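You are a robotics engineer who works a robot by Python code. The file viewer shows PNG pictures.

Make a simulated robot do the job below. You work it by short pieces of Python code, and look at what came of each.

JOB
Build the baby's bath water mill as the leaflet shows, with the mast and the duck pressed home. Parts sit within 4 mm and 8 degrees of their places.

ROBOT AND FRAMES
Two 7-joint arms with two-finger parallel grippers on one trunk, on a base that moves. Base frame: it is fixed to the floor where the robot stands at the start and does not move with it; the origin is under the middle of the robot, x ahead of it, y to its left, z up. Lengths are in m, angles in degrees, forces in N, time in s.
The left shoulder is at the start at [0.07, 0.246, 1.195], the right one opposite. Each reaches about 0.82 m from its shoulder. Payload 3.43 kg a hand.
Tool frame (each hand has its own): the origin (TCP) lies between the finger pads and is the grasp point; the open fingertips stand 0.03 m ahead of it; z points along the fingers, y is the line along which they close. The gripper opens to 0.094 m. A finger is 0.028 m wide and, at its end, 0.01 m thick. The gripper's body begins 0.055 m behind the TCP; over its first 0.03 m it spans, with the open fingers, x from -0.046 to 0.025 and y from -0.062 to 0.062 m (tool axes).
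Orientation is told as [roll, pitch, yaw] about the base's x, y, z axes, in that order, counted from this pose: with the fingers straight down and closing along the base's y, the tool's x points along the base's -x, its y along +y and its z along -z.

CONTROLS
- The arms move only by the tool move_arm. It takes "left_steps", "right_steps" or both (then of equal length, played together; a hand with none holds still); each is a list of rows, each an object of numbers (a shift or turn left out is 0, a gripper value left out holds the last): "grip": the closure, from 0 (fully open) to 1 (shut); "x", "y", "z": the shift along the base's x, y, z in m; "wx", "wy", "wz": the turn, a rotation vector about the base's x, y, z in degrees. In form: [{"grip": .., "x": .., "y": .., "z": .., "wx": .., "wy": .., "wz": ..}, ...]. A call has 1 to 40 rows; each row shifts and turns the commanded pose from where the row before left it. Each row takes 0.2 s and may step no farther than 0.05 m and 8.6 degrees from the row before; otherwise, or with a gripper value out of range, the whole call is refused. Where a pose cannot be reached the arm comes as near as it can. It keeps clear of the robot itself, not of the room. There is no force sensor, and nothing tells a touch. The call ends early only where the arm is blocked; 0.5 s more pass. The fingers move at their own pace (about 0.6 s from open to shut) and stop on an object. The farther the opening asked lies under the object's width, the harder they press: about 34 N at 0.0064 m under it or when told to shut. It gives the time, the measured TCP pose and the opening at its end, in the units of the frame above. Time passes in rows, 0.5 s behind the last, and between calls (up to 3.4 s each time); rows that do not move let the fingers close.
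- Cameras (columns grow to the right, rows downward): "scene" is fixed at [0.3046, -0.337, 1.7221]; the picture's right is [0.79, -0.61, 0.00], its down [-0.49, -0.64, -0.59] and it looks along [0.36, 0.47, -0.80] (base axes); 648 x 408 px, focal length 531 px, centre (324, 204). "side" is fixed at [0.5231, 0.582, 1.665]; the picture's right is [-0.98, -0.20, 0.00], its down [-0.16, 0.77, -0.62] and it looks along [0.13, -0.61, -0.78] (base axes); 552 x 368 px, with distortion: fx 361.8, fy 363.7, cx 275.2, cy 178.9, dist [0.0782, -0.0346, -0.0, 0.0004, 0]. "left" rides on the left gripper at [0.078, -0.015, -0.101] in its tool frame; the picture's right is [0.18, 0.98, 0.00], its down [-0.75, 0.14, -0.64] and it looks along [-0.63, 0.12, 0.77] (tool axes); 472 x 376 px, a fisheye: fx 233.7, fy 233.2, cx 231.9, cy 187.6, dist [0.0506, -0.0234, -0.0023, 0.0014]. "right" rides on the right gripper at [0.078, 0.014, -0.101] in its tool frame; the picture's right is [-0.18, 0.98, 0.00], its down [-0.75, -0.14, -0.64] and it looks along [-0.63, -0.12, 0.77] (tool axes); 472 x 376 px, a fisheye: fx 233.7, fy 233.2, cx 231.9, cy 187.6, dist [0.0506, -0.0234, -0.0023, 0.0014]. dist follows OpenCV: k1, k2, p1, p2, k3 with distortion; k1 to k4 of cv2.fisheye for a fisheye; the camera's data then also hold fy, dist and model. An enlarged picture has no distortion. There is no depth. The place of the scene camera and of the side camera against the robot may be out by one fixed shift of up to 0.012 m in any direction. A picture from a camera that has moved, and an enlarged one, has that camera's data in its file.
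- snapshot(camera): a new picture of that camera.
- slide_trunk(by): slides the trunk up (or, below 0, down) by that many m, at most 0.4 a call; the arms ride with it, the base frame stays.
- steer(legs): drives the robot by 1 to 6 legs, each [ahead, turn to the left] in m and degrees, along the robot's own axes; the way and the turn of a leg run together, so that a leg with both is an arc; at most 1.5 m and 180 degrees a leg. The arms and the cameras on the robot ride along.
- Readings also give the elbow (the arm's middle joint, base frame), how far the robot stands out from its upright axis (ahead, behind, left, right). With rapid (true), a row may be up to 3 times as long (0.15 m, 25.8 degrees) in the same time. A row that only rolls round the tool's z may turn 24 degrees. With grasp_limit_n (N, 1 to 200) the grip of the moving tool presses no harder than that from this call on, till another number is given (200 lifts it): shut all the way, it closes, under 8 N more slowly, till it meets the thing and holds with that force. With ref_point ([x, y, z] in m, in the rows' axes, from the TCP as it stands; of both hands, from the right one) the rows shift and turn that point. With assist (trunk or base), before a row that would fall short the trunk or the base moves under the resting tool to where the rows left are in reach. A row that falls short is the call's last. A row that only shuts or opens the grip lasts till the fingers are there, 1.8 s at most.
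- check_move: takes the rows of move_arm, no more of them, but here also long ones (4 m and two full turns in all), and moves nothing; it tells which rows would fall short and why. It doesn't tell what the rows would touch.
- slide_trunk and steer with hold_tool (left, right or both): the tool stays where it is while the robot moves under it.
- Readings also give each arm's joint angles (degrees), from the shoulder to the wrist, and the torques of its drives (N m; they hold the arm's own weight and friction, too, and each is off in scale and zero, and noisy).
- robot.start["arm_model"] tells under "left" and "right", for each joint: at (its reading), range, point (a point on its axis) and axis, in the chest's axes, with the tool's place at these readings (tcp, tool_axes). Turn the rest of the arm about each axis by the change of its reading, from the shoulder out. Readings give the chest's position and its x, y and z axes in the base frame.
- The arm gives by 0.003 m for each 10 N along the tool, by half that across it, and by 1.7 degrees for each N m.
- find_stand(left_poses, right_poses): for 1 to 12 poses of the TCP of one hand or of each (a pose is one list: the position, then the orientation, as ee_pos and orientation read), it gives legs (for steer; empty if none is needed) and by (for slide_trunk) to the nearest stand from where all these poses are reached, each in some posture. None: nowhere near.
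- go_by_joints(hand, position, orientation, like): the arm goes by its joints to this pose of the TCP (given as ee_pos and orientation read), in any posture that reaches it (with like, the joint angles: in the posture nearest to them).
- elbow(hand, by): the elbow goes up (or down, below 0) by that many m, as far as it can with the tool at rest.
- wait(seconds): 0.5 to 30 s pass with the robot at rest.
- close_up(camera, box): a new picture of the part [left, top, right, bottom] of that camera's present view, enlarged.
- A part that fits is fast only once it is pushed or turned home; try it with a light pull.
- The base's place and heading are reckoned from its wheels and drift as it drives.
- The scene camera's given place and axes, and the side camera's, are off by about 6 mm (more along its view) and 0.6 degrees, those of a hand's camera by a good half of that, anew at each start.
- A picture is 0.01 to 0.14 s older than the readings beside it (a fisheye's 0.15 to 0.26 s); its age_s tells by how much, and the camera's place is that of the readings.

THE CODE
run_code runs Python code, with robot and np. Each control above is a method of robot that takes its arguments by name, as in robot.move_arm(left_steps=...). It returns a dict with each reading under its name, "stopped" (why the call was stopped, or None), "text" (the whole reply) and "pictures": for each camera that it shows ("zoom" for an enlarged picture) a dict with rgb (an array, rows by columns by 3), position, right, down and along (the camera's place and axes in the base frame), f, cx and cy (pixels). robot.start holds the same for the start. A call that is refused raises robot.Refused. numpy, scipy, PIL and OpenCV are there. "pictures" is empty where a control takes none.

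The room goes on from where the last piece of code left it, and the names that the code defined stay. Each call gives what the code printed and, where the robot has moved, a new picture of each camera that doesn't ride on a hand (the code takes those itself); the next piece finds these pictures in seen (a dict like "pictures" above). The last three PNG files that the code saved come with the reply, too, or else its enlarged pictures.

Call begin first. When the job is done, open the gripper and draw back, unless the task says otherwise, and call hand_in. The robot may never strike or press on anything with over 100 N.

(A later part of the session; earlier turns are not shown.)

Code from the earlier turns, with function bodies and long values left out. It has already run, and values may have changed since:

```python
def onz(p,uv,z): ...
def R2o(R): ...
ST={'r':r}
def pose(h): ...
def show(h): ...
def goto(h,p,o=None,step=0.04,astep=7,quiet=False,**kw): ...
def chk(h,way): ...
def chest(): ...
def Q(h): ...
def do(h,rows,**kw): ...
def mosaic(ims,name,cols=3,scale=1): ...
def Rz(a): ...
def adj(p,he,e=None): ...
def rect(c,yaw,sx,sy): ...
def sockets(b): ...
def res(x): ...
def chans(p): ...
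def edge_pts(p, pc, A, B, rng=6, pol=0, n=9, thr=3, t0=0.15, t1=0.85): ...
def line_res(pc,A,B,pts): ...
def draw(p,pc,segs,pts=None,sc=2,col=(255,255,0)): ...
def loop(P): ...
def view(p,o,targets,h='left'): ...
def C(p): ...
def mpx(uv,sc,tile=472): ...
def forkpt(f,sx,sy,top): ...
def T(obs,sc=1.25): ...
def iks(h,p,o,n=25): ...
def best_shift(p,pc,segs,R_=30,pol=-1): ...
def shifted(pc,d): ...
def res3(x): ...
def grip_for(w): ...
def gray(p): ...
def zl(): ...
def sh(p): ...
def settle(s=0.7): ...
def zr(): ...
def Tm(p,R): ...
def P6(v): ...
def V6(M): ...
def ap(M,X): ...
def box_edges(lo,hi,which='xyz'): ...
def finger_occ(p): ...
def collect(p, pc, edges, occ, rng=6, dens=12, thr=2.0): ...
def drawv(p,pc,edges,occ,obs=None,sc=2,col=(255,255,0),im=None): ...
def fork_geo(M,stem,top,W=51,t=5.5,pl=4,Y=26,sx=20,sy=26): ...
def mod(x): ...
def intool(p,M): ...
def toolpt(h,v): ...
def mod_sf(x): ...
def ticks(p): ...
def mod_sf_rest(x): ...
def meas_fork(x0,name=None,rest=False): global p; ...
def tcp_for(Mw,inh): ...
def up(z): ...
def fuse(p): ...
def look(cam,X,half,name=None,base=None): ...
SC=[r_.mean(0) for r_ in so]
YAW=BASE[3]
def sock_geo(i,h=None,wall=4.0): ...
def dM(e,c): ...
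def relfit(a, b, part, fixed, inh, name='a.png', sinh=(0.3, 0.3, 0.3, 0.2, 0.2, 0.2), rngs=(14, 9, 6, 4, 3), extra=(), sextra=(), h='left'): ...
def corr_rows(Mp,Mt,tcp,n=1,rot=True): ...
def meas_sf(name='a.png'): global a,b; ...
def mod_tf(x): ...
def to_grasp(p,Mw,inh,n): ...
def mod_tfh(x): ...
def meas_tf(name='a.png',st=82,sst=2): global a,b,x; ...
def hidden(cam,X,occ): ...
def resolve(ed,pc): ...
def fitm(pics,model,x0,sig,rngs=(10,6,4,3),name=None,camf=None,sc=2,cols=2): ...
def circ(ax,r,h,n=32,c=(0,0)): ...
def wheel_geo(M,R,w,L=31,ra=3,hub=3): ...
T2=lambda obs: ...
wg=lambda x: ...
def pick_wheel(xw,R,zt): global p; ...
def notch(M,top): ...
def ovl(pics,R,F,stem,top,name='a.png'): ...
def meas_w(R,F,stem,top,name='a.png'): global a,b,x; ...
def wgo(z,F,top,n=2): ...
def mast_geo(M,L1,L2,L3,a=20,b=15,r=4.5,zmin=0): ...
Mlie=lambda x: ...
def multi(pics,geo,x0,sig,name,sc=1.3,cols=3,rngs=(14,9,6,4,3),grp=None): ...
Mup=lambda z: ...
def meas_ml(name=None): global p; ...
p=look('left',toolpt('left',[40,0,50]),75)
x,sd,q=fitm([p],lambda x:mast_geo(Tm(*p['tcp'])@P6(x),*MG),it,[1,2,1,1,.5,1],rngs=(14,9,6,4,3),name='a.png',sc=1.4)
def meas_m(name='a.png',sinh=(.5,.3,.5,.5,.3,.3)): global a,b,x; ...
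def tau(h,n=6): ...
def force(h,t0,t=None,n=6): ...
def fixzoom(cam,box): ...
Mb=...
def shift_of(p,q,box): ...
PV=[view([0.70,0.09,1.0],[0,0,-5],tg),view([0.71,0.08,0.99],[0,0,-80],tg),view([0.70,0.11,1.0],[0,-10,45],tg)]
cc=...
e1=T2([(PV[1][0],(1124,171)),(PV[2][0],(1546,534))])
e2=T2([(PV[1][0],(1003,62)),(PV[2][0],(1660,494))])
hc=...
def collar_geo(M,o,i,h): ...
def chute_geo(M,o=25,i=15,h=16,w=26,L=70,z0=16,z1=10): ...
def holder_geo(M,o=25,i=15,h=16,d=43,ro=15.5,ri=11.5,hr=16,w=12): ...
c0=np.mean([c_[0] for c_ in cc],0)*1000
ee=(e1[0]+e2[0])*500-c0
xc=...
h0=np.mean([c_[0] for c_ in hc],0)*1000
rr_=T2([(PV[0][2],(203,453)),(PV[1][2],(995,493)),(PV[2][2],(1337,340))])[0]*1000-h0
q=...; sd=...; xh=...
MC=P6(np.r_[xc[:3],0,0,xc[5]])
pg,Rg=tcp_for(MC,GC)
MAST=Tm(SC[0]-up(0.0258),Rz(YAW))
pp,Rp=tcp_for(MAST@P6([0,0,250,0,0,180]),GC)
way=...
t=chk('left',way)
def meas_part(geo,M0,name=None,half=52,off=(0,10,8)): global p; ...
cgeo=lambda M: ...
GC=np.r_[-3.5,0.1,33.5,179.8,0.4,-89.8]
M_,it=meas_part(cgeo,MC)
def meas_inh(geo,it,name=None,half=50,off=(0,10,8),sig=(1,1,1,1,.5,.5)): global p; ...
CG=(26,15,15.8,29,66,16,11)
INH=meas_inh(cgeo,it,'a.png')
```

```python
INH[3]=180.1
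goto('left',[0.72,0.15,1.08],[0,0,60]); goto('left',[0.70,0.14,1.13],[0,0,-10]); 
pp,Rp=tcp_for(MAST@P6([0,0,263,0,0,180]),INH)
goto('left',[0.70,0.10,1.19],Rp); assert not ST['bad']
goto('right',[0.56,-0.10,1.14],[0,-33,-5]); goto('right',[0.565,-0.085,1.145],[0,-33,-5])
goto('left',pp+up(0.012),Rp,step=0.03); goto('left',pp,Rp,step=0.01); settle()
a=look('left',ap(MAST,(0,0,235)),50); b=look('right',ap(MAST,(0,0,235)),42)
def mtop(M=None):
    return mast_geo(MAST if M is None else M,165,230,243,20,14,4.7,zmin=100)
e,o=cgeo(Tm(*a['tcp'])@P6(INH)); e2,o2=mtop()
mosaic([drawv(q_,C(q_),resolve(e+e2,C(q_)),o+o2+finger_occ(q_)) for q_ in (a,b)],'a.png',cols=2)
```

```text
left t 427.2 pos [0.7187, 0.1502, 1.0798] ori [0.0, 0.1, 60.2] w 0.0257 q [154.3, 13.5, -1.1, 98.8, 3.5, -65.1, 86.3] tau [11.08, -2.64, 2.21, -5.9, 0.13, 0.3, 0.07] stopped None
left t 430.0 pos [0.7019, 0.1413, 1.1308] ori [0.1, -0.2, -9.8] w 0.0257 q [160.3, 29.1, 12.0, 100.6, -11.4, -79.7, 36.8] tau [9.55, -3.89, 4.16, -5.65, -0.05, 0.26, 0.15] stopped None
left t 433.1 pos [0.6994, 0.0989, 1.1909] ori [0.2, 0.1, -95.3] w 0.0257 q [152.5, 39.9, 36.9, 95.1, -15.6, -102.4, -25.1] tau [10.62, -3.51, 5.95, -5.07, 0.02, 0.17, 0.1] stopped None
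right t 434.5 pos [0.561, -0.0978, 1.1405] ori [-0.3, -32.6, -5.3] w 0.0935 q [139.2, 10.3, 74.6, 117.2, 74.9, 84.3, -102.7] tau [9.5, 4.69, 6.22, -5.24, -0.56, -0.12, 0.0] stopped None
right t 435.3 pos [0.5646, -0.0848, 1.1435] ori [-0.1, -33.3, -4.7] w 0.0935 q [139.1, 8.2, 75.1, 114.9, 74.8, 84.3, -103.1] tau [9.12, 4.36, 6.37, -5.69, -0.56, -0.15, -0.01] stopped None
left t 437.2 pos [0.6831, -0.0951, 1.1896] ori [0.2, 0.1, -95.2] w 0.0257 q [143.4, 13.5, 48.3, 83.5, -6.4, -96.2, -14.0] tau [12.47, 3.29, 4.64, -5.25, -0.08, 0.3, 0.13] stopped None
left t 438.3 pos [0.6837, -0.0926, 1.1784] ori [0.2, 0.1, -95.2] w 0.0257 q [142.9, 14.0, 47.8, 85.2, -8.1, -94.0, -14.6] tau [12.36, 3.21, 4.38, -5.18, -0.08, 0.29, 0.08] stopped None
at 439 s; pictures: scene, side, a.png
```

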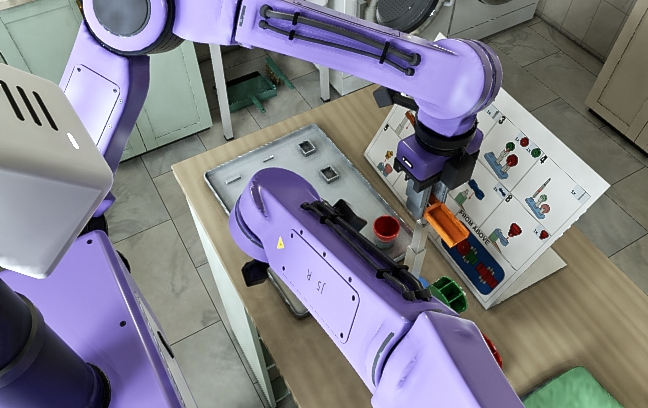

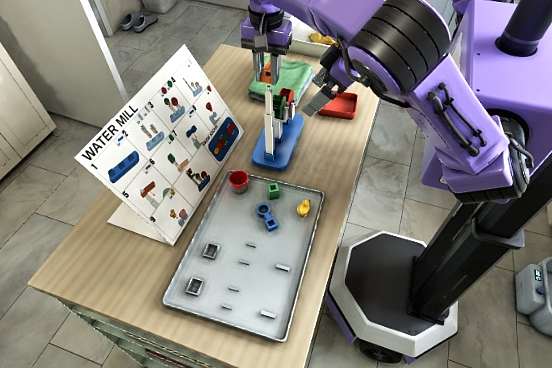

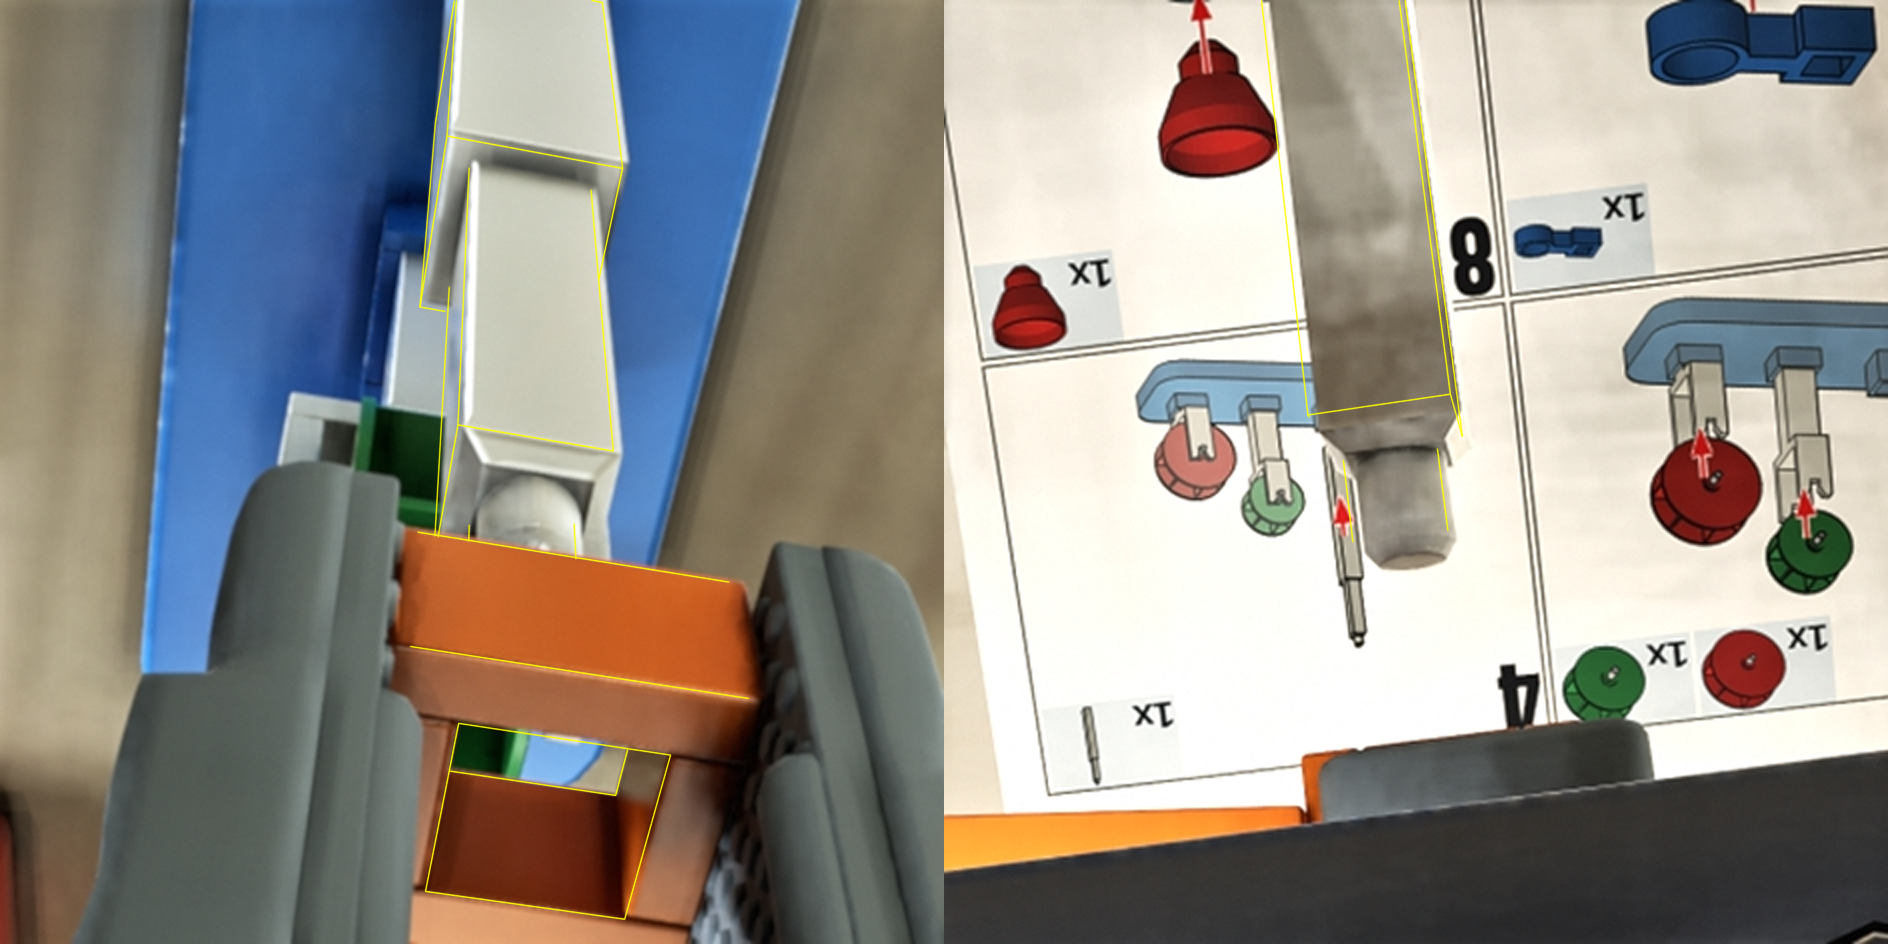

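```python
MAST=Tm(MAST[:3,3]+[0.0006,0.0007,0.0005],Rz(YAW))
def meas_c(geo,name='a.png',fixed=None,zl=235,zr=235,half=52,sinh=(.2,.2,.2,.2,.2,.2),yaw=180):
    global a,b,x
    settle(); a=look('left',ap(MAST,(0,0,zl)),half); b=look('right',ap(MAST,(0,0,zr)),42)
    Mp,x,sd,q=relfit(a,b,geo,fixed or mtop,INH,name=name,sinh=sinh,rngs=(10,7,5,3))
    rel=V6(np.linalg.inv(MAST@P6([0,0,0,0,0,yaw]))@Mp); print('rel',rel,q,'inh',x[:6],'err',x[6:9],x[12:15]); return Mp,rel
def cgo(z,n=2,rot=False,yaw=180): do('left',corr_rows(Mb,MAST@P6([0,0,z,0,0,yaw]),a['tcp'],n=n,rot=rot))
Mb,rel=meas_c(cgeo,None)
cgo(248,3,True); Mb,rel=meas_c(cgeo,None)
cgo(236,3); Mb,rel=meas_c(cgeo)
```

```text
rel [ -0.7616  -0.471  263.3172  -0.0096  -0.1726   0.0095] (153, 0.43) inh [ -4.5022   0.3387  33.955  180.0578   0.3969 -89.9942] err [ 0.0342 -0.2086 -0.1911] [-0.3784  0.025  -0.7955]
rel [  0.9818  -0.5591 245.8195   0.3202   0.4235  -0.055 ] (184, 0.41) inh [ -4.4518   0.2224  34.0905 180.0501   0.3498 -89.9837] err [ 0.6354  0.7009 -1.3151] [-0.4117  0.129  -0.8049]
rel [  0.923    0.3526 237.1219   0.3295   0.395   -0.0356] (207, 0.43) inh [ -4.4905   0.369   33.9999 180.0892   0.3326 -90.0005] err [-0.2824  0.0329 -0.8279] [ 0.0204 -0.0222  0.1609]
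at 443 s; pictures: scene, side, a.png
```

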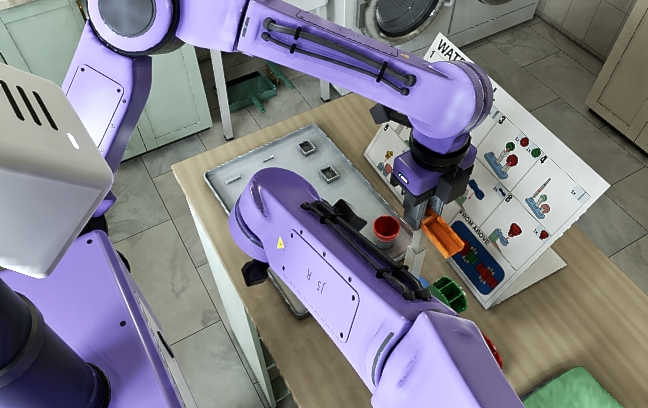

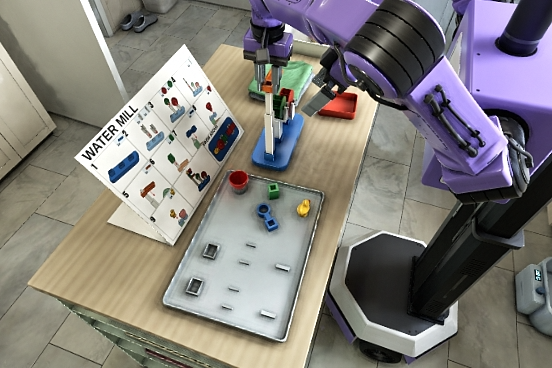

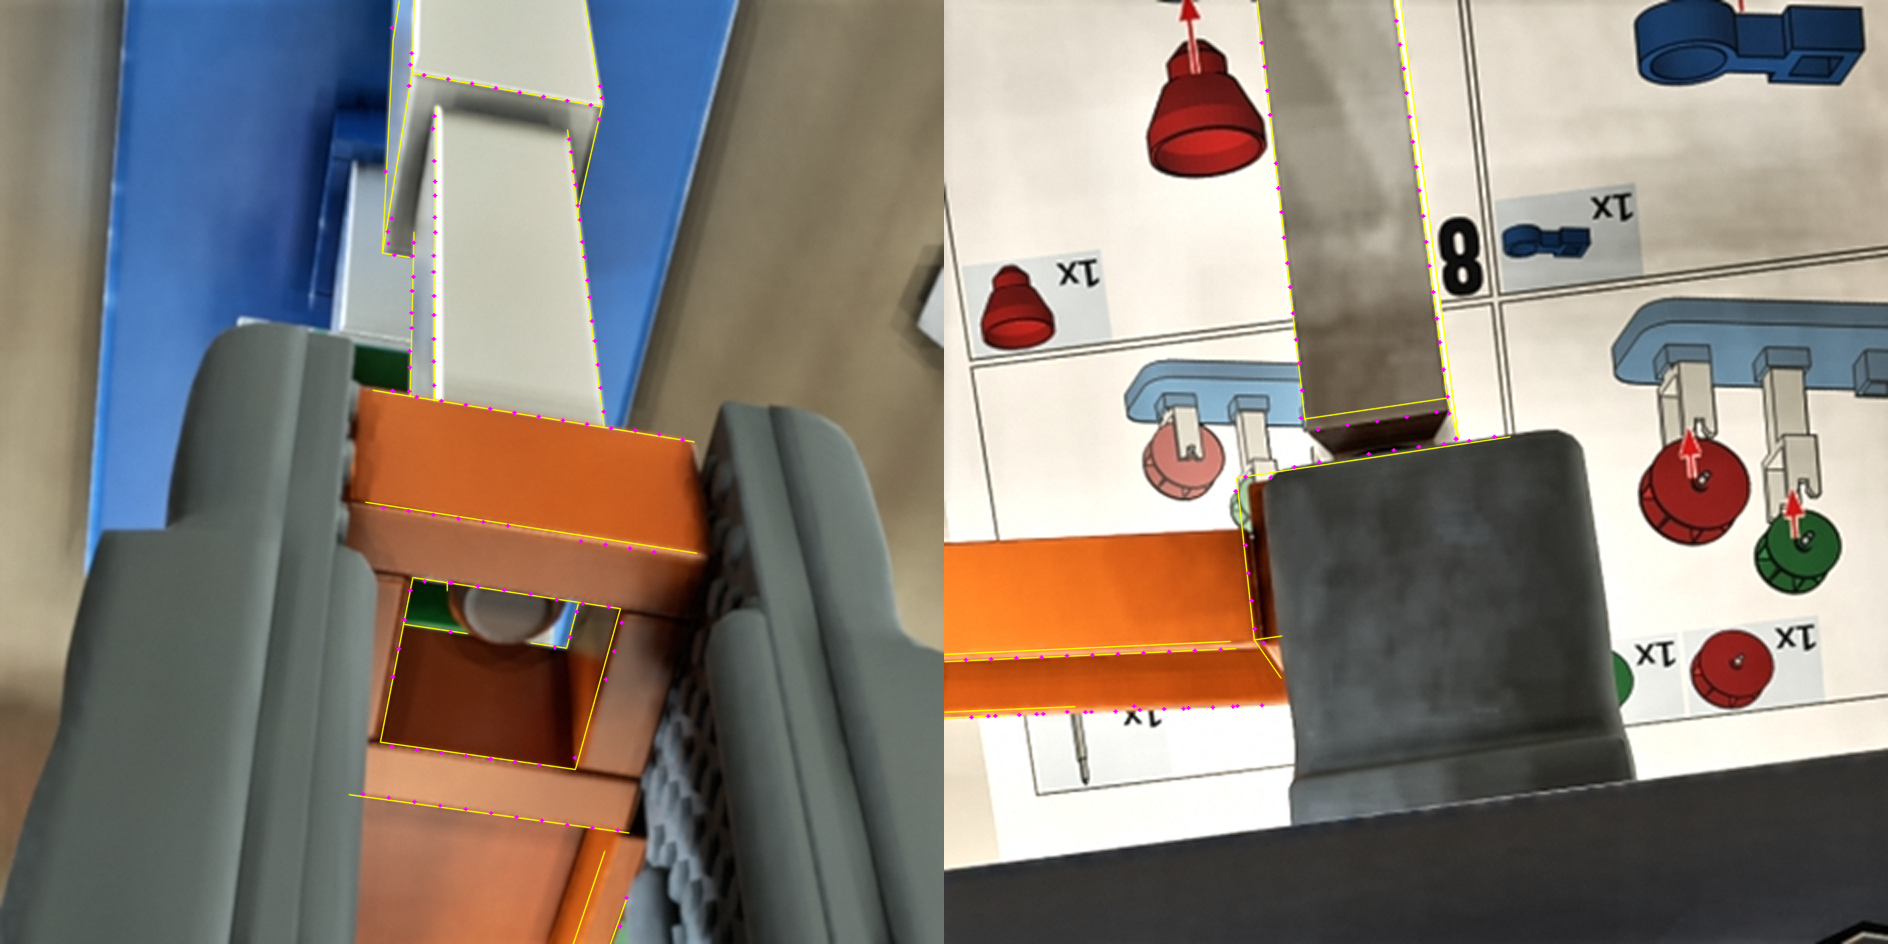

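```python
t0=tau('left')
for z in [226,208,188,170,166]:
    cgo(z,4); Mb,rel=meas_c(cgeo,'a.png',zl=z,zr=max(z,205)); F=force('left',t0,n=4); print(z,F)
    if np.abs(F).max()>5 or abs(rel[2]-z)>3: break
```

```text
rel [  0.1423   0.1078 225.6635   0.3594   0.3805   0.0392] (196, 0.38) inh [ -4.432    0.2995  34.0004 180.0957   0.3527 -90.0591] err [-0.368   0.0275  0.2025] [-0.0593 -0.0774 -0.2051]
226 [-0.  -0.3  0.2]
rel [ -0.3496   0.3116 208.1798   0.4731   0.4369   0.0187] (199, 0.49) inh [ -4.4263   0.4684  33.9822 180.1016   0.3843 -90.0443] err [ 0.0955  0.2716 -0.4971] [0.0632 0.1747 0.0056]
208 [ 0.1 -2.5  0.8]
rel [ -0.8013   0.4678 186.83     0.6477   0.491   -0.0067] (214, 0.44) inh [ -4.3907   0.4576  33.8663 180.2078   0.2773 -90.0242] err [ 0.083   0.4052 -0.8514] [ 0.4224  0.2126 -0.3702]
188 [ 0.4 -2.1  0.5]
rel [  0.3891  -0.0234 171.4106   0.3891   0.6753  -0.072 ] (184, 0.61) inh [ -4.3981   0.012   34.0553 180.0906   0.1251 -89.9451] err [ 0.6384 -0.309  -0.7667] [ 0.2832 -0.4453  0.1446]
170 [ 1.9 -2.6  0.9]
rel [  0.1691   0.8948 166.9331   0.4307   0.6198  -0.0586] (153, 0.43) inh [ -4.4955   0.017   34.0584 180.0801   0.1388 -89.9557] err [ 0.5663 -1.1525 -0.492 ] [ 0.3738 -0.5364  0.4964]
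166 [ 1.6 -2.9  0.9]
at 466 s; pictures: scene, side, a.png
```

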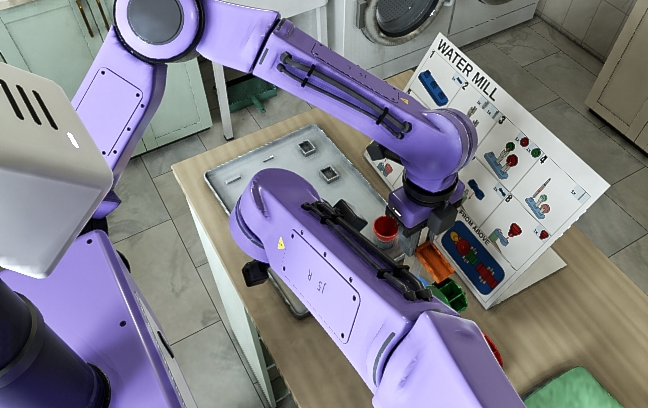

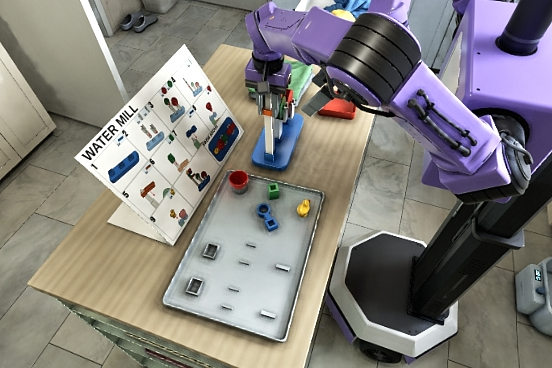

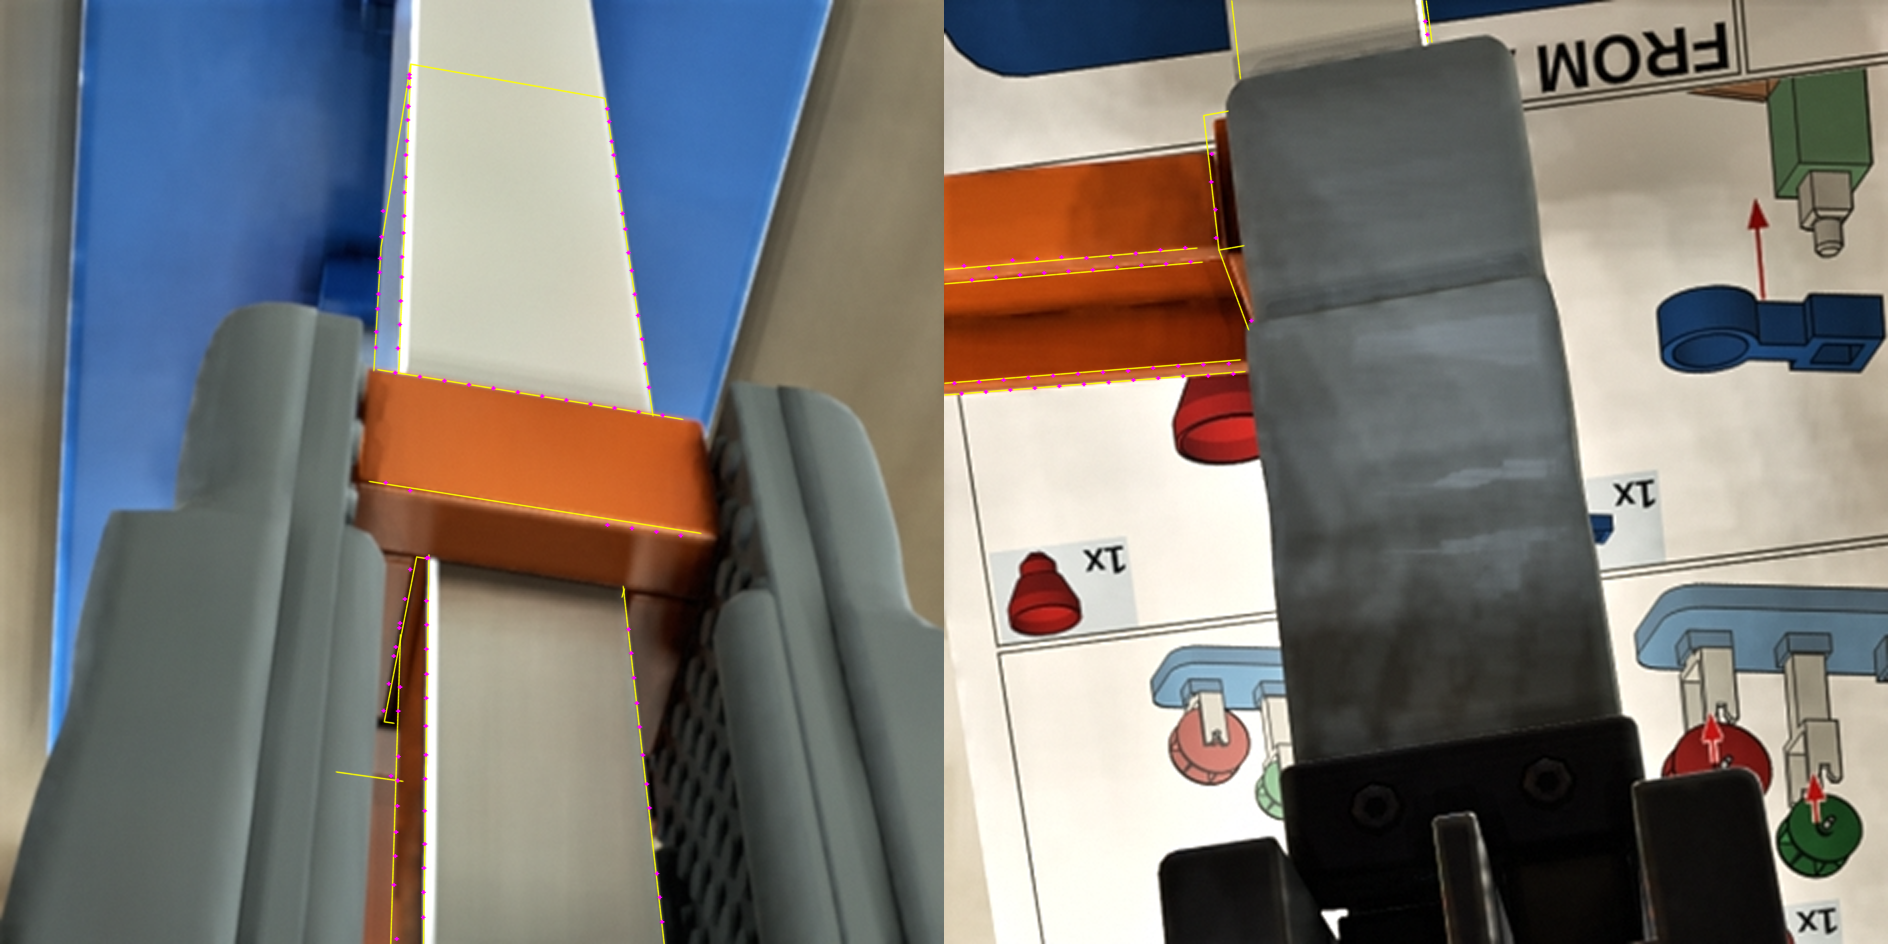

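```python
do('left',[{'z':-0.0015,'y':0.0005}]); print(force('left',t0,n=4))
do('left',[{'grip':grip_for(0.046)}]); settle(0.5)
do('left',[{'z':0.01}]*2+[{'z':0.02}]*4); settle(); show('left')
a=look('left',ap(MAST,(0,-15,200)),55); b=look('right',ap(MAST,(0,-20,195)),55)
def both(x):
    M=P6(x[:6]); e,o=mtop(M); e2,o2=cgeo(M@P6(x[6:12])); return e+e2,o+o2
xx,sd,q=multi([a,b],both,np.r_[V6(MAST),0,0,165,0,0,180],[1,1,.5,.3,.3,.5,.5,.5,2,2,2,2],'a.png',sc=2,cols=2); print(xx,sd,q)
```

```text
[ 1.1 -2.6  1.2]
left t 472.3 pos [0.6833, -0.0908, 1.1808] ori [1.0, 0.1, -95.1] w 0.0454 q [143.7, 14.3, 47.6, 86.1, -8.6, -93.1, -14.7] tau [11.87, 2.69, 4.87, -5.35, -0.04, 0.26, 0.14] stopped None
[683.3881 -97.4066 881.664    0.1027   0.1105  -5.2902  -0.7016   0.3136 164.8194  -2.8159   0.8457 179.9595] [0.5852 0.4797 0.3709 0.1006 0.1294 0.3477 0.1641 0.1426 0.2961 0.228  0.3397 0.386 ] (287, 0.56)
at 472 s; pictures: scene, side, a.png
```

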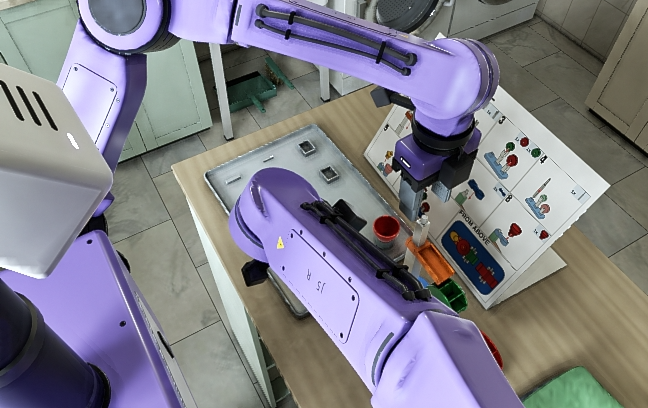

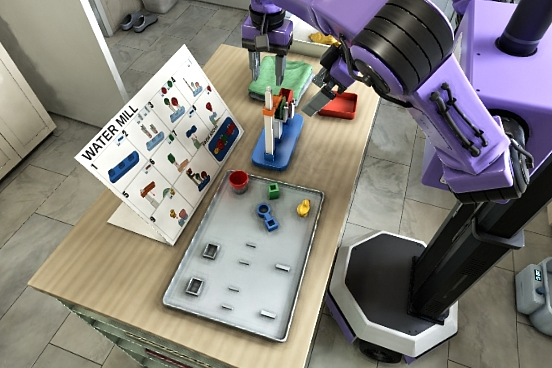

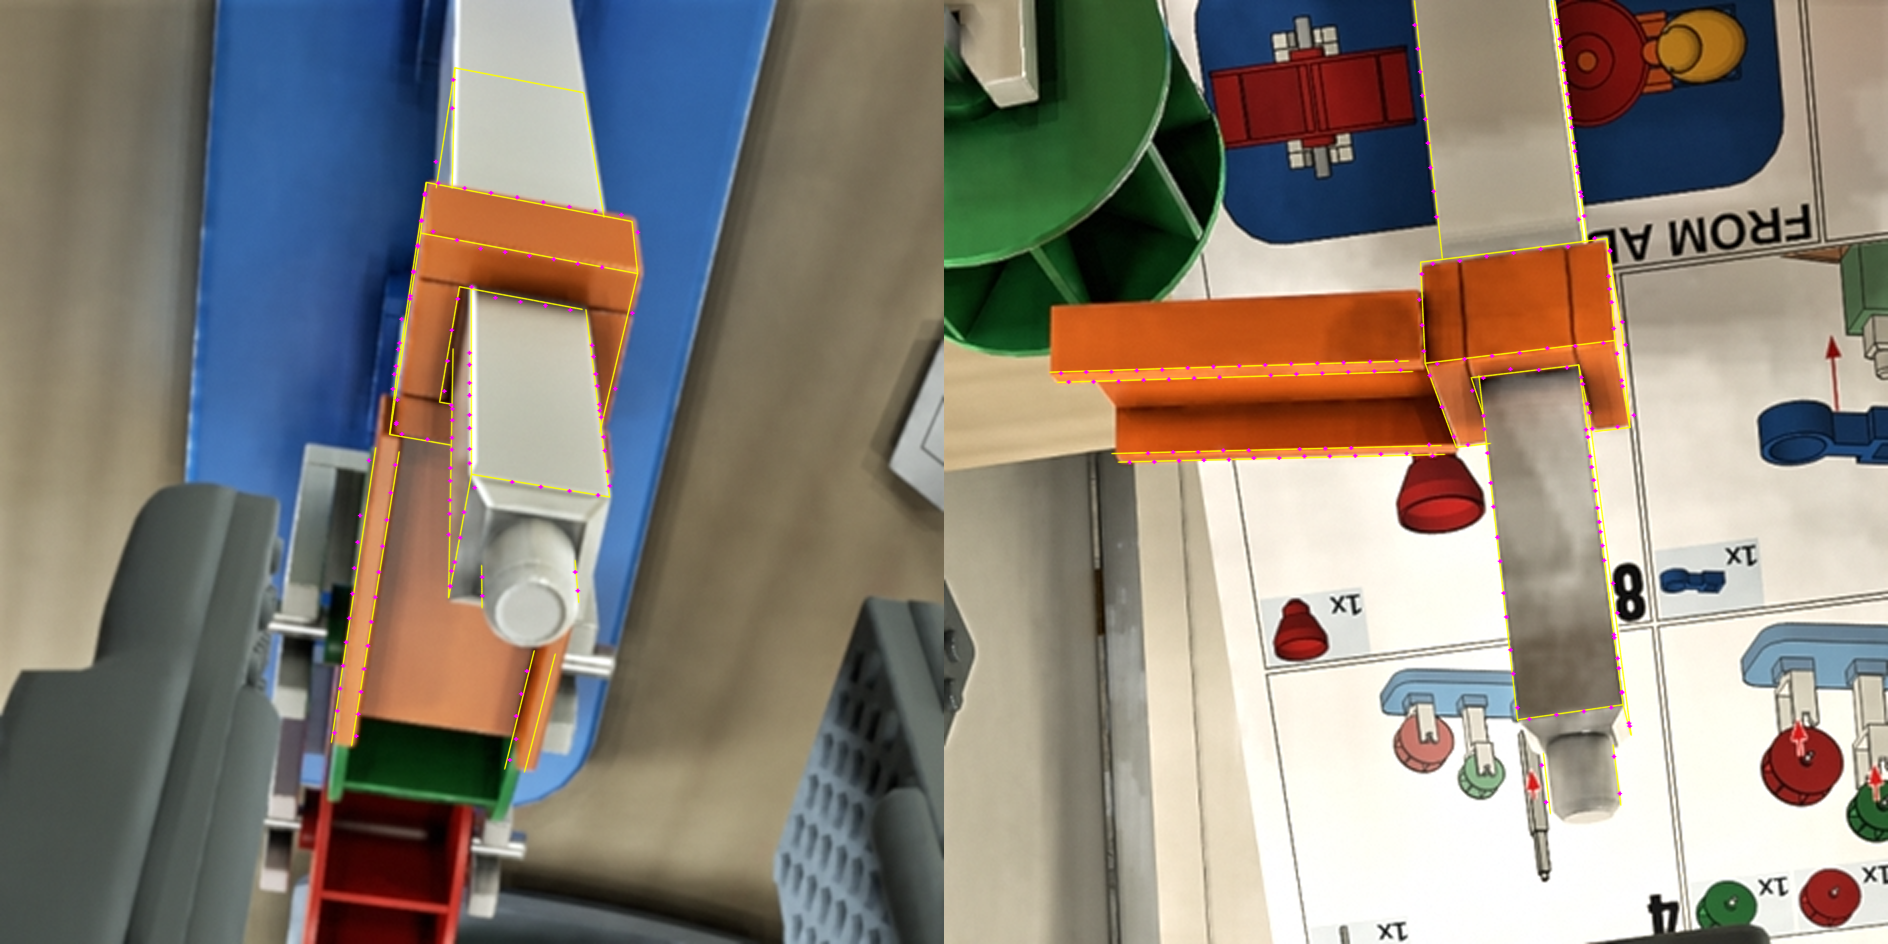

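```python
MAST=P6(np.r_[xx[:3],0,0,YAW]); MAST[2,3]=0.8812
pv=PV[0][1]; cs=np.array([onz(C(pv),mpx(uv,1.25),0.897) for uv in [(199,321),(369,251),(455,466),(297,519)]]); print(cs)
d=(cs[3]-cs[0]+cs[2]-cs[1]); ys=np.degrees(np.arctan2(d[1],d[0])); print(ys,np.linalg.norm(d)/2)
xsp,sd,q=multi([PV[0][1],PV[1][1]],lambda x:collar_geo(P6(x[:6]),*x[6:9]),np.r_[cs.mean(0)[:2]*1000,862.3,0,0,ys,26,15,35],[2,2,.5,.1,.1,2,.5,.5,2],'b.png',cols=2); print(xsp,sd,q)
SG=(26,15,xsp[8]); sgeo=lambda M:collar_geo(M,*SG); MS=P6(np.r_[xsp[:3],0,0,xsp[5]+180])
GS=np.r_[0,0.1,SG[2]+8,179.8,0.4,-89.8]
pg,Rg=tcp_for(MS,GS); print(pg,R2o(Rg))
way=[([0.68,0.06,1.19],[0,0,-90]),([0.66,0.06,1.05],Rg),(pg+up(0.08),Rg),(pg,Rg)]
print(chk('left',way))
```

```text
[[0.6438 0.0035 0.897 ]
 [0.6338 0.0276 0.897 ]
 [0.6583 0.0372 0.897 ]
 [0.6676 0.0132 0.897 ]]
21.841517939064218 0.025987390988129876
[650.6018  19.8946 862.4589  -0.0298   0.031   22.1385  26.2794  14.8761  34.7257] [0.3617 0.4421 0.4758 0.0932 0.0903 0.2059 0.1101 0.1156 0.299 ] (150, 0.28)
[0.6502 0.0199 0.9052] [  0.3993  -0.2014 -67.6615]
every row is in reach
at 472 s; pictures: scene, side, b.png
```

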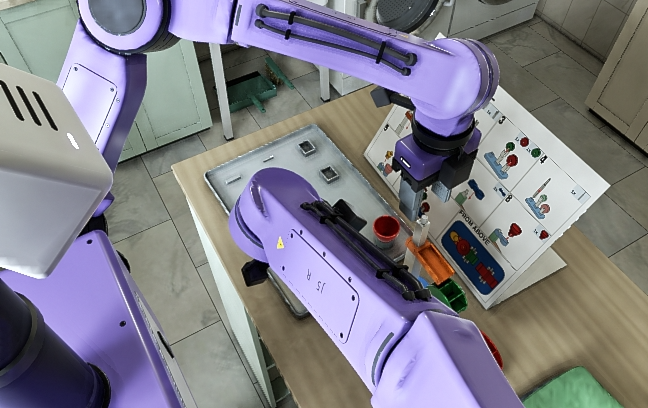

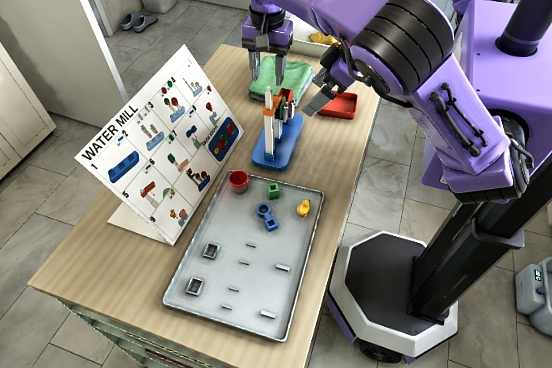

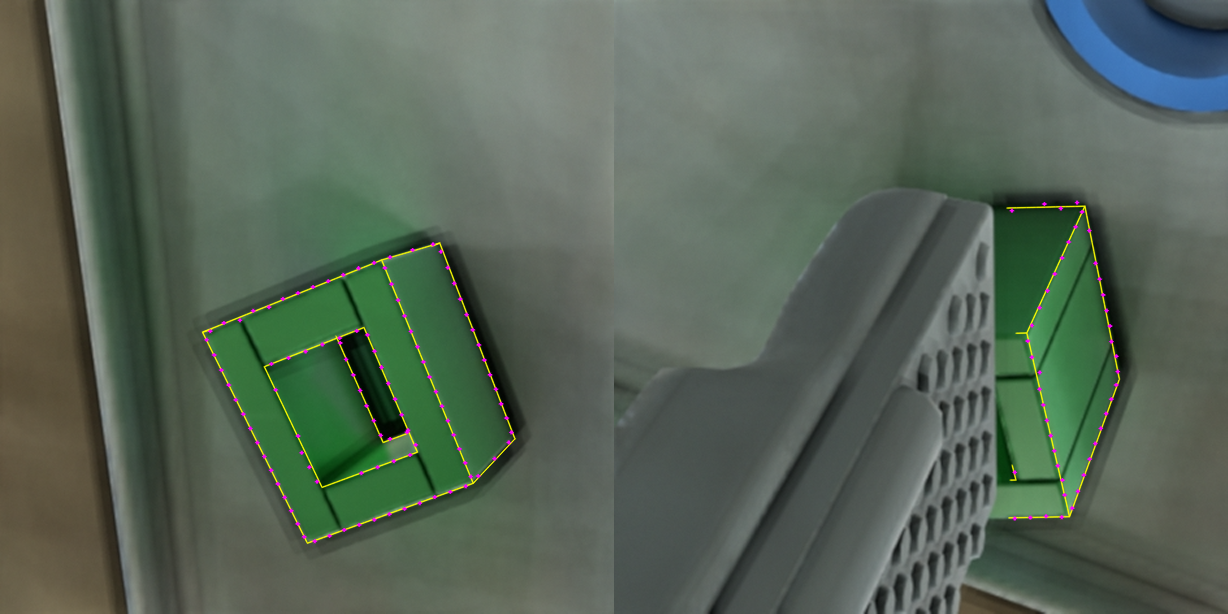

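```python
goto('right',[0.535,-0.16,1.15],[0,-33,-5])
goto('left',*way[0]); goto('left',*way[1]); goto('left',pg+up(0.08),Rg); goto('left',pg+up(0.035),Rg,step=0.02); settle()
M_,it=meas_part(sgeo,MS,half=45,off=(0,0,20))
do('left',to_grasp(p,M_,GS,4)); settle(); M_,it=meas_part(sgeo,MS,'b.png',half=50,off=(0,0,20))
assert abs(it[1])<1.5 and it[2]>GS[2]-1.5
do('left',[{'grip':1.0}],grasp_limit_n=25); settle(); show('left')
do('left',[{'z':0.005}]*3+[{'z':0.03,'y':0.02}]*2); settle(); show('left')
INH=meas_inh(sgeo,it,'a.png',off=(0,0,20))
```

```text
right t 474.2 pos [0.5356, -0.161, 1.1503] ori [0.4, -33.0, -5.0] w 0.0935 q [142.9, 24.3, 73.8, 130.2, 74.7, 84.4, -104.3] tau [8.62, 2.48, 5.81, -5.54, -0.44, -0.06, -0.07] stopped None
left t 475.6 pos [0.6805, 0.0612, 1.1892] ori [-0.3, -0.1, -90.1] w 0.0454 q [153.8, 35.9, 37.6, 98.8, -13.6, -98.4, -17.3] tau [10.14, -3.54, 5.12, -5.33, 0.05, 0.19, 0.15] stopped None
left t 477.0 pos [0.6596, 0.0585, 1.0485] ori [0.4, 0.2, -67.4] w 0.0454 q [147.3, 35.2, 28.7, 112.8, -32.3, -71.5, 1.7] tau [10.94, -2.19, 5.08, -4.15, -0.1, 0.25, 0.11] stopped None
left t 478.0 pos [0.6491, 0.0218, 0.9864] ori [0.7, -0.3, -67.9] w 0.0454 q [138.9, 27.9, 29.5, 114.1, -39.8, -58.6, 4.9] tau [11.47, -0.54, 4.83, -3.41, -0.06, 0.33, 0.14] stopped None
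left t 479.3 pos [0.6494, 0.0184, 0.9392] ori [0.1, -0.4, -67.6] w 0.0454 q [132.1, 25.7, 28.5, 112.3, -45.4, -52.3, 5.8] tau [12.03, -0.8, 5.13, -2.74, -0.07, 0.32, 0.14] stopped None
[ 651.0464   20.506   862.0193    0.0105   -0.0731 -157.7977] (111, 0.34) in tool [  1.9067   1.6681  77.2637 179.6361   0.1377 -89.749 ]
[ 650.5878   20.503   863.797    -0.0194   -0.0757 -157.7761] (118, 0.45) in tool [  0.3675  -1.5273  41.3288 179.7879   0.6014 -89.6912]
Traceback (most recent call last):
  File "code75", line 6, in <module>
    assert abs(it[1])<1.5 and it[2]>GS[2]-1.5
           ^^^^^^^^^^^^^^^^^^^^^^^^^^^^^^^^^^
AssertionError
at 482 s; pictures: scene, side, b.png
```

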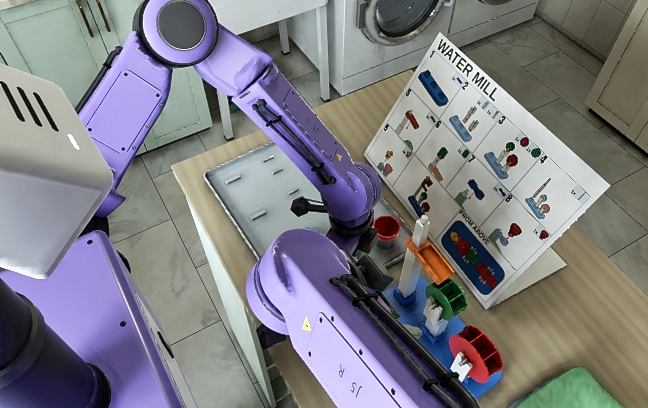

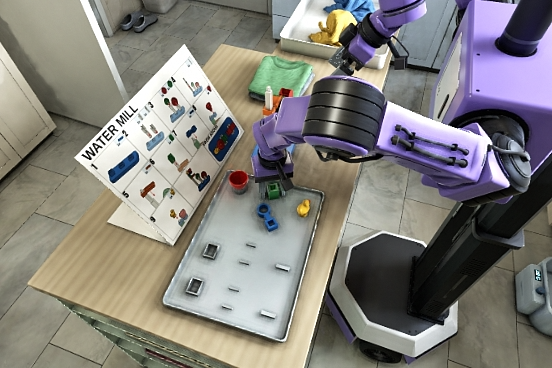

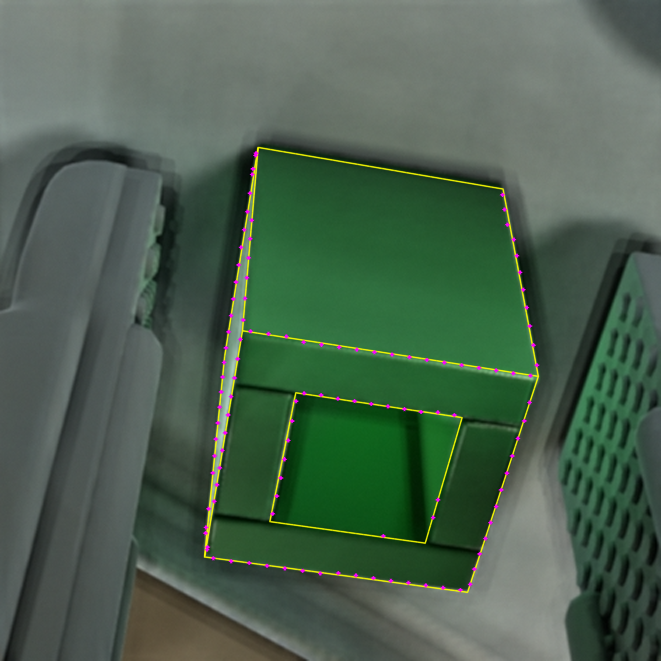

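```python
GS[2]=43.5
do('left',to_grasp(p,M_,GS,1)); settle(); M_,it=meas_part(sgeo,MS,None,half=50,off=(0,0,20))
assert abs(it[1])<2 and it[2]>41.5
do('left',[{'grip':1.0}],grasp_limit_n=25); settle(); show('left')
do('left',[{'z':0.005}]*3+[{'z':0.03,'y':0.02}]*2); settle(); show('left')
INH=meas_inh(sgeo,it,None,off=(0,0,20),sig=(1,.3,1,.5,.3,.3))
pp,Rp=tcp_for(MAST@P6([0,0,255,0,0,180]),INH)
goto('left',[0.68,0.08,1.20],Rp); assert not ST['bad']
goto('right',[0.565,-0.085,1.145],[0,-33,-5])
goto('left',pp+up(0.012),Rp,step=0.03); goto('left',pp,Rp,step=0.01)
CHM=P6([-0.4,0.3,165,-2.8,0.5,180])
def fix1():
    e,o=mtop(); e2,o2=cgeo(MAST@CHM); return e,o+o2
Mb,rel=meas_c(sgeo,'a.png',fix1,zl=245)
```

```text
[ 650.7583   20.6954  863.1231   -0.0292   -0.0664 -157.9818] (120, 0.38) in tool [ -0.4086   0.2441  43.7402 179.5382   0.1038 -89.6369]
left t 485.8 pos [0.6504, 0.0214, 0.9072] ori [0.0, -0.5, -67.6] w 0.0257 q [127.7, 24.6, 27.5, 110.8, -49.4, -48.3, 6.0] tau [11.61, -0.77, 4.56, -2.93, 0.0, 0.25, 0.09] stopped None
left t 488.1 pos [0.6524, 0.061, 0.9809] ori [0.0, -0.5, -67.7] w 0.0257 q [140.7, 34.0, 25.3, 115.6, -42.1, -59.4, 1.4] tau [10.92, -2.26, 5.05, -3.63, 0.08, 0.24, 0.1] stopped None
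in hand [  0.5797   0.2529  43.4234 178.1848   0.0797 -89.6548] [0.1843 0.111  0.3373 0.1644 0.1951 0.2259] (70, 0.31)
left t 489.9 pos [0.6776, 0.0799, 1.2019] ori [0.3, -1.3, -94.9] w 0.0254 q [156.4, 38.5, 36.1, 98.6, -12.4, -100.5, -23.4] tau [9.68, -3.98, 5.41, -5.29, 0.0, 0.28, 0.11] stopped None
right t 491.1 pos [0.5647, -0.0833, 1.1485] ori [-0.3, -32.6, -5.1] w 0.0935 q [139.1, 7.6, 75.4, 113.7, 75.8, 85.2, -104.0] tau [8.91, 5.34, 6.42, -5.35, -0.51, -0.12, 0.01] stopped None
left t 492.8 pos [0.6846, -0.0981, 1.1919] ori [0.3, -1.7, -94.6] w 0.0254 q [144.4, 12.9, 46.7, 83.7, -4.7, -93.5, -16.1] tau [12.42, 3.43, 4.6, -5.58, -0.11, 0.31, 0.11] stopped None
left t 493.8 pos [0.6832, -0.0962, 1.1806] ori [-0.1, -2.3, -95.3] w 0.0254 q [143.5, 14.2, 47.1, 85.3, -6.6, -92.0, -16.6] tau [12.36, 2.4, 4.78, -5.33, 0.0, 0.32, 0.11] stopped None
rel [ -0.0326   0.963  254.2434   0.6963  -0.1341  -0.3924] (159, 0.46) inh [  0.5827   0.2747  43.5681 178.393    0.125  -89.6937] err [-0.0801 -1.0779 -1.4371] [-0.2868 -0.4538  0.2334]
at 495 s; pictures: scene, side, a.png
```

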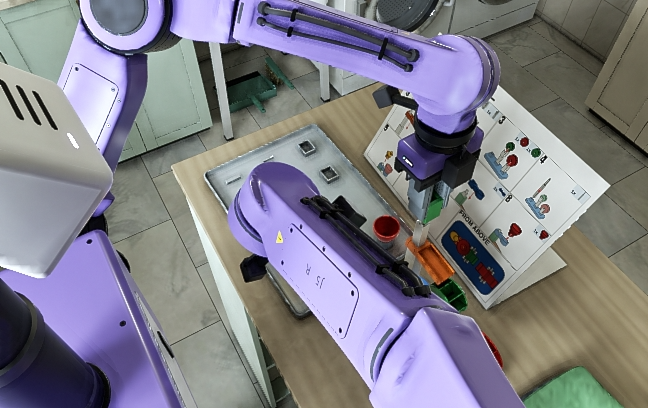

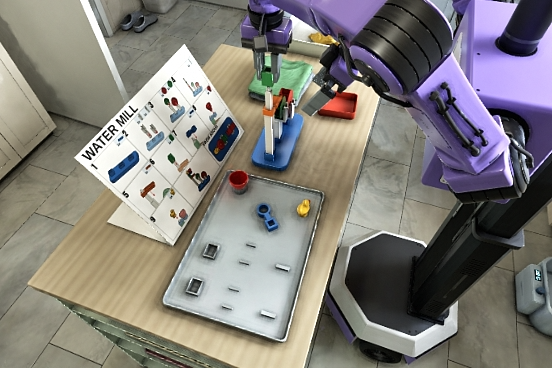

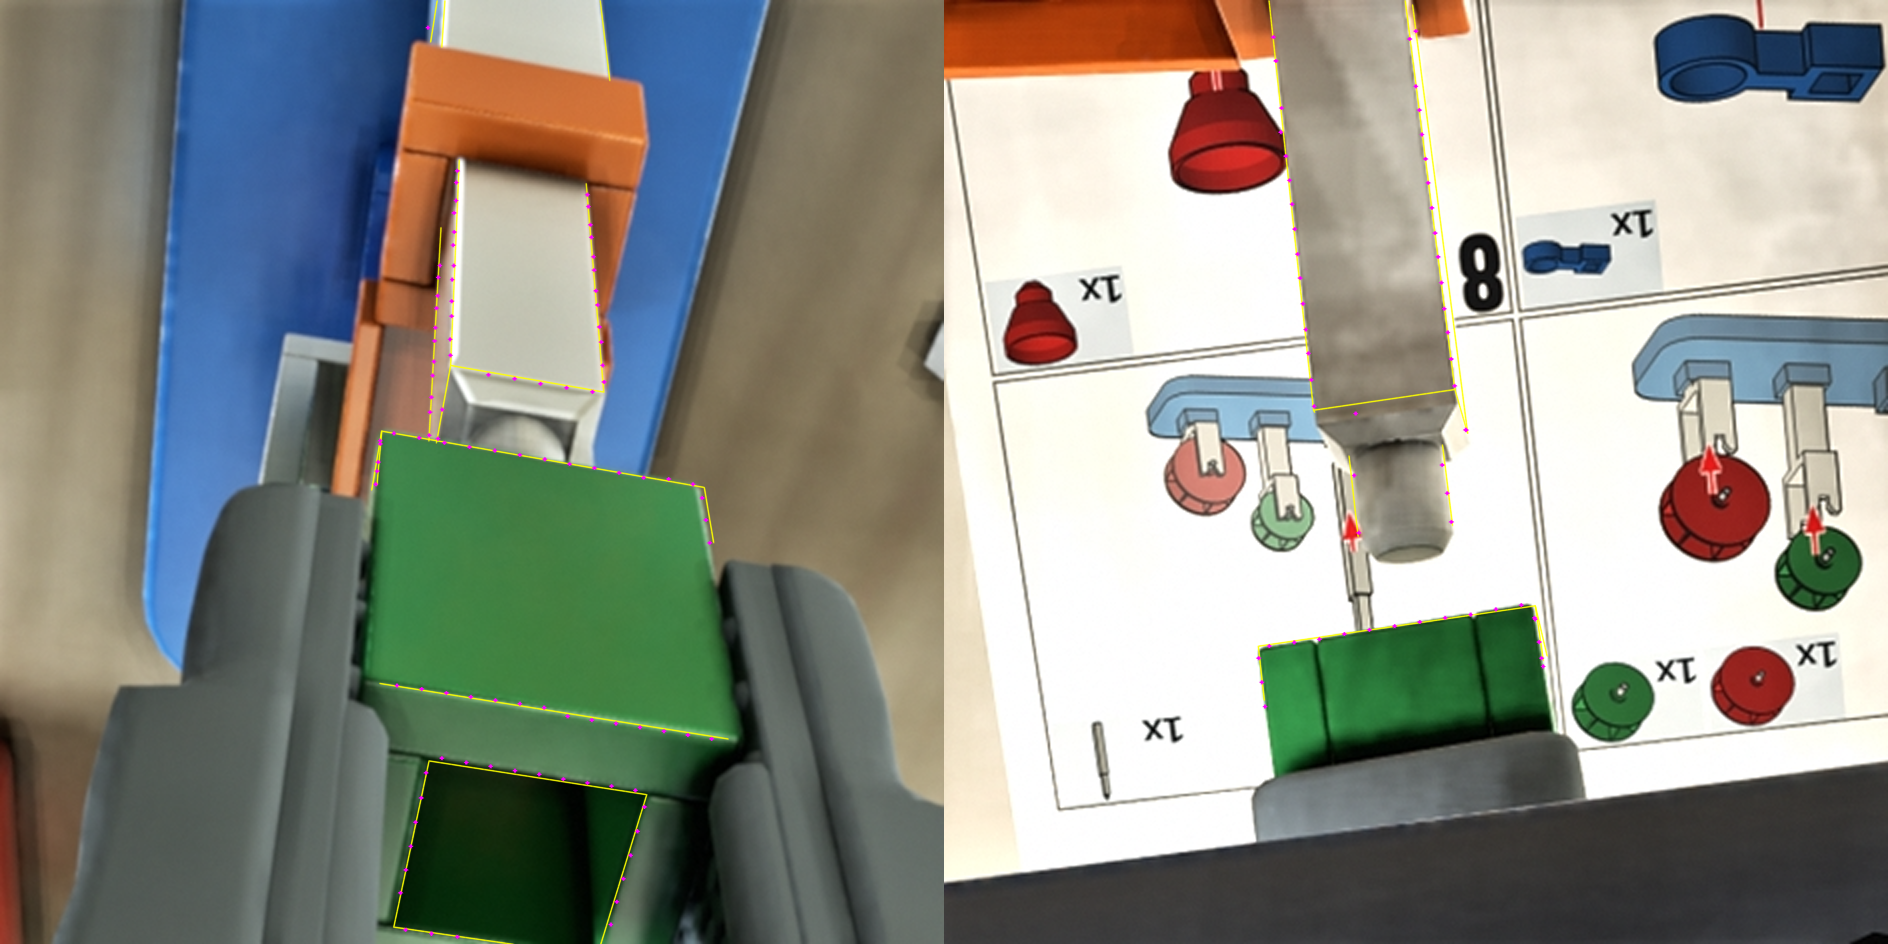

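```python
INH=x[:6].copy()
cgo(237,3,True); Mb,rel=meas_c(sgeo,'b.png',fix1,zl=245,sinh=(.5,.2,.3,1,.2,.2)); INH=x[:6].copy()
if np.abs(rel[3:]).max()>0.6 or np.abs(rel[:2]).max()>1: cgo(236,1,True); Mb,rel=meas_c(sgeo,'b.png',fix1,zl=245,sinh=(.5,.2,.3,1,.2,.2))
t0=tau('left')
for z in [226,210,194,184]:
    cgo(z,4); Mb,rel=meas_c(sgeo,'a.png',fix1,zl=z+10,zr=max(z,205),sinh=(.3,.2,.3,.5,.2,.2)); F=force('left',t0,n=4); print(z,F)
    if np.abs(F).max()>5 or abs(rel[2]-z)>3: break
```

```text
rel [  1.3699  -1.121  236.8533  -0.0125   0.1114   0.1917] (157, 0.45) inh [  0.4621  -0.1659  43.8502 178.5349  -0.004  -89.7711] err [-0.521  -1.1428 -0.7736] [-0.3192 -0.5338  0.2551]
rel [  0.5903   0.2865 235.7203  -0.0879   0.0779   0.2269] (156, 0.4) inh [  0.3764  -0.2264  44.0153 178.5039  -0.0055 -89.8   ] err [-0.4348 -0.897  -0.7727] [-0.3547 -0.4142  0.226 ]
rel [  0.0838   0.1353 226.3645  -0.131    0.1502   0.2074] (135, 0.42) inh [  0.4182  -0.2035  43.9828 178.4851  -0.044  -89.7694] err [ 0.0934 -0.2635 -0.7006] [-0.1407 -0.5676  0.7092]
226 [ 0.1 -0.2  0.2]
rel [ -0.051    0.1777 209.2207  -0.1417   0.2026   0.1913] (130, 0.54) inh [  0.4941  -0.1953  43.8444 178.5065  -0.0412 -89.7659] err [ 0.5302 -0.1771 -0.4121] [-0.013  -0.4066  0.4292]
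210 [0.2 0.3 0.1]
rel [ -0.5451  -0.2015 194.405   -0.4082   0.008    0.1288] (124, 0.52) inh [  0.5244  -0.1068  43.9355 178.1582  -0.0566 -89.7218] err [ 0.2062 -0.6086 -1.1423] [-0.1466 -0.4393  0.0488]
194 [0.8 0.1 0.1]
rel [  0.3966  -0.8391 183.5652  -0.4894   0.2151   0.1786] (129, 0.55) inh [  0.5475  -0.2494  43.9008 178.1208  -0.054  -89.7527] err [ 0.1078 -0.1865 -1.4919] [-0.2079 -0.0022 -0.0568]
184 [ 0.5 -0.2 -0. ]
at 516 s; pictures: scene, side, b.png, a.png
```

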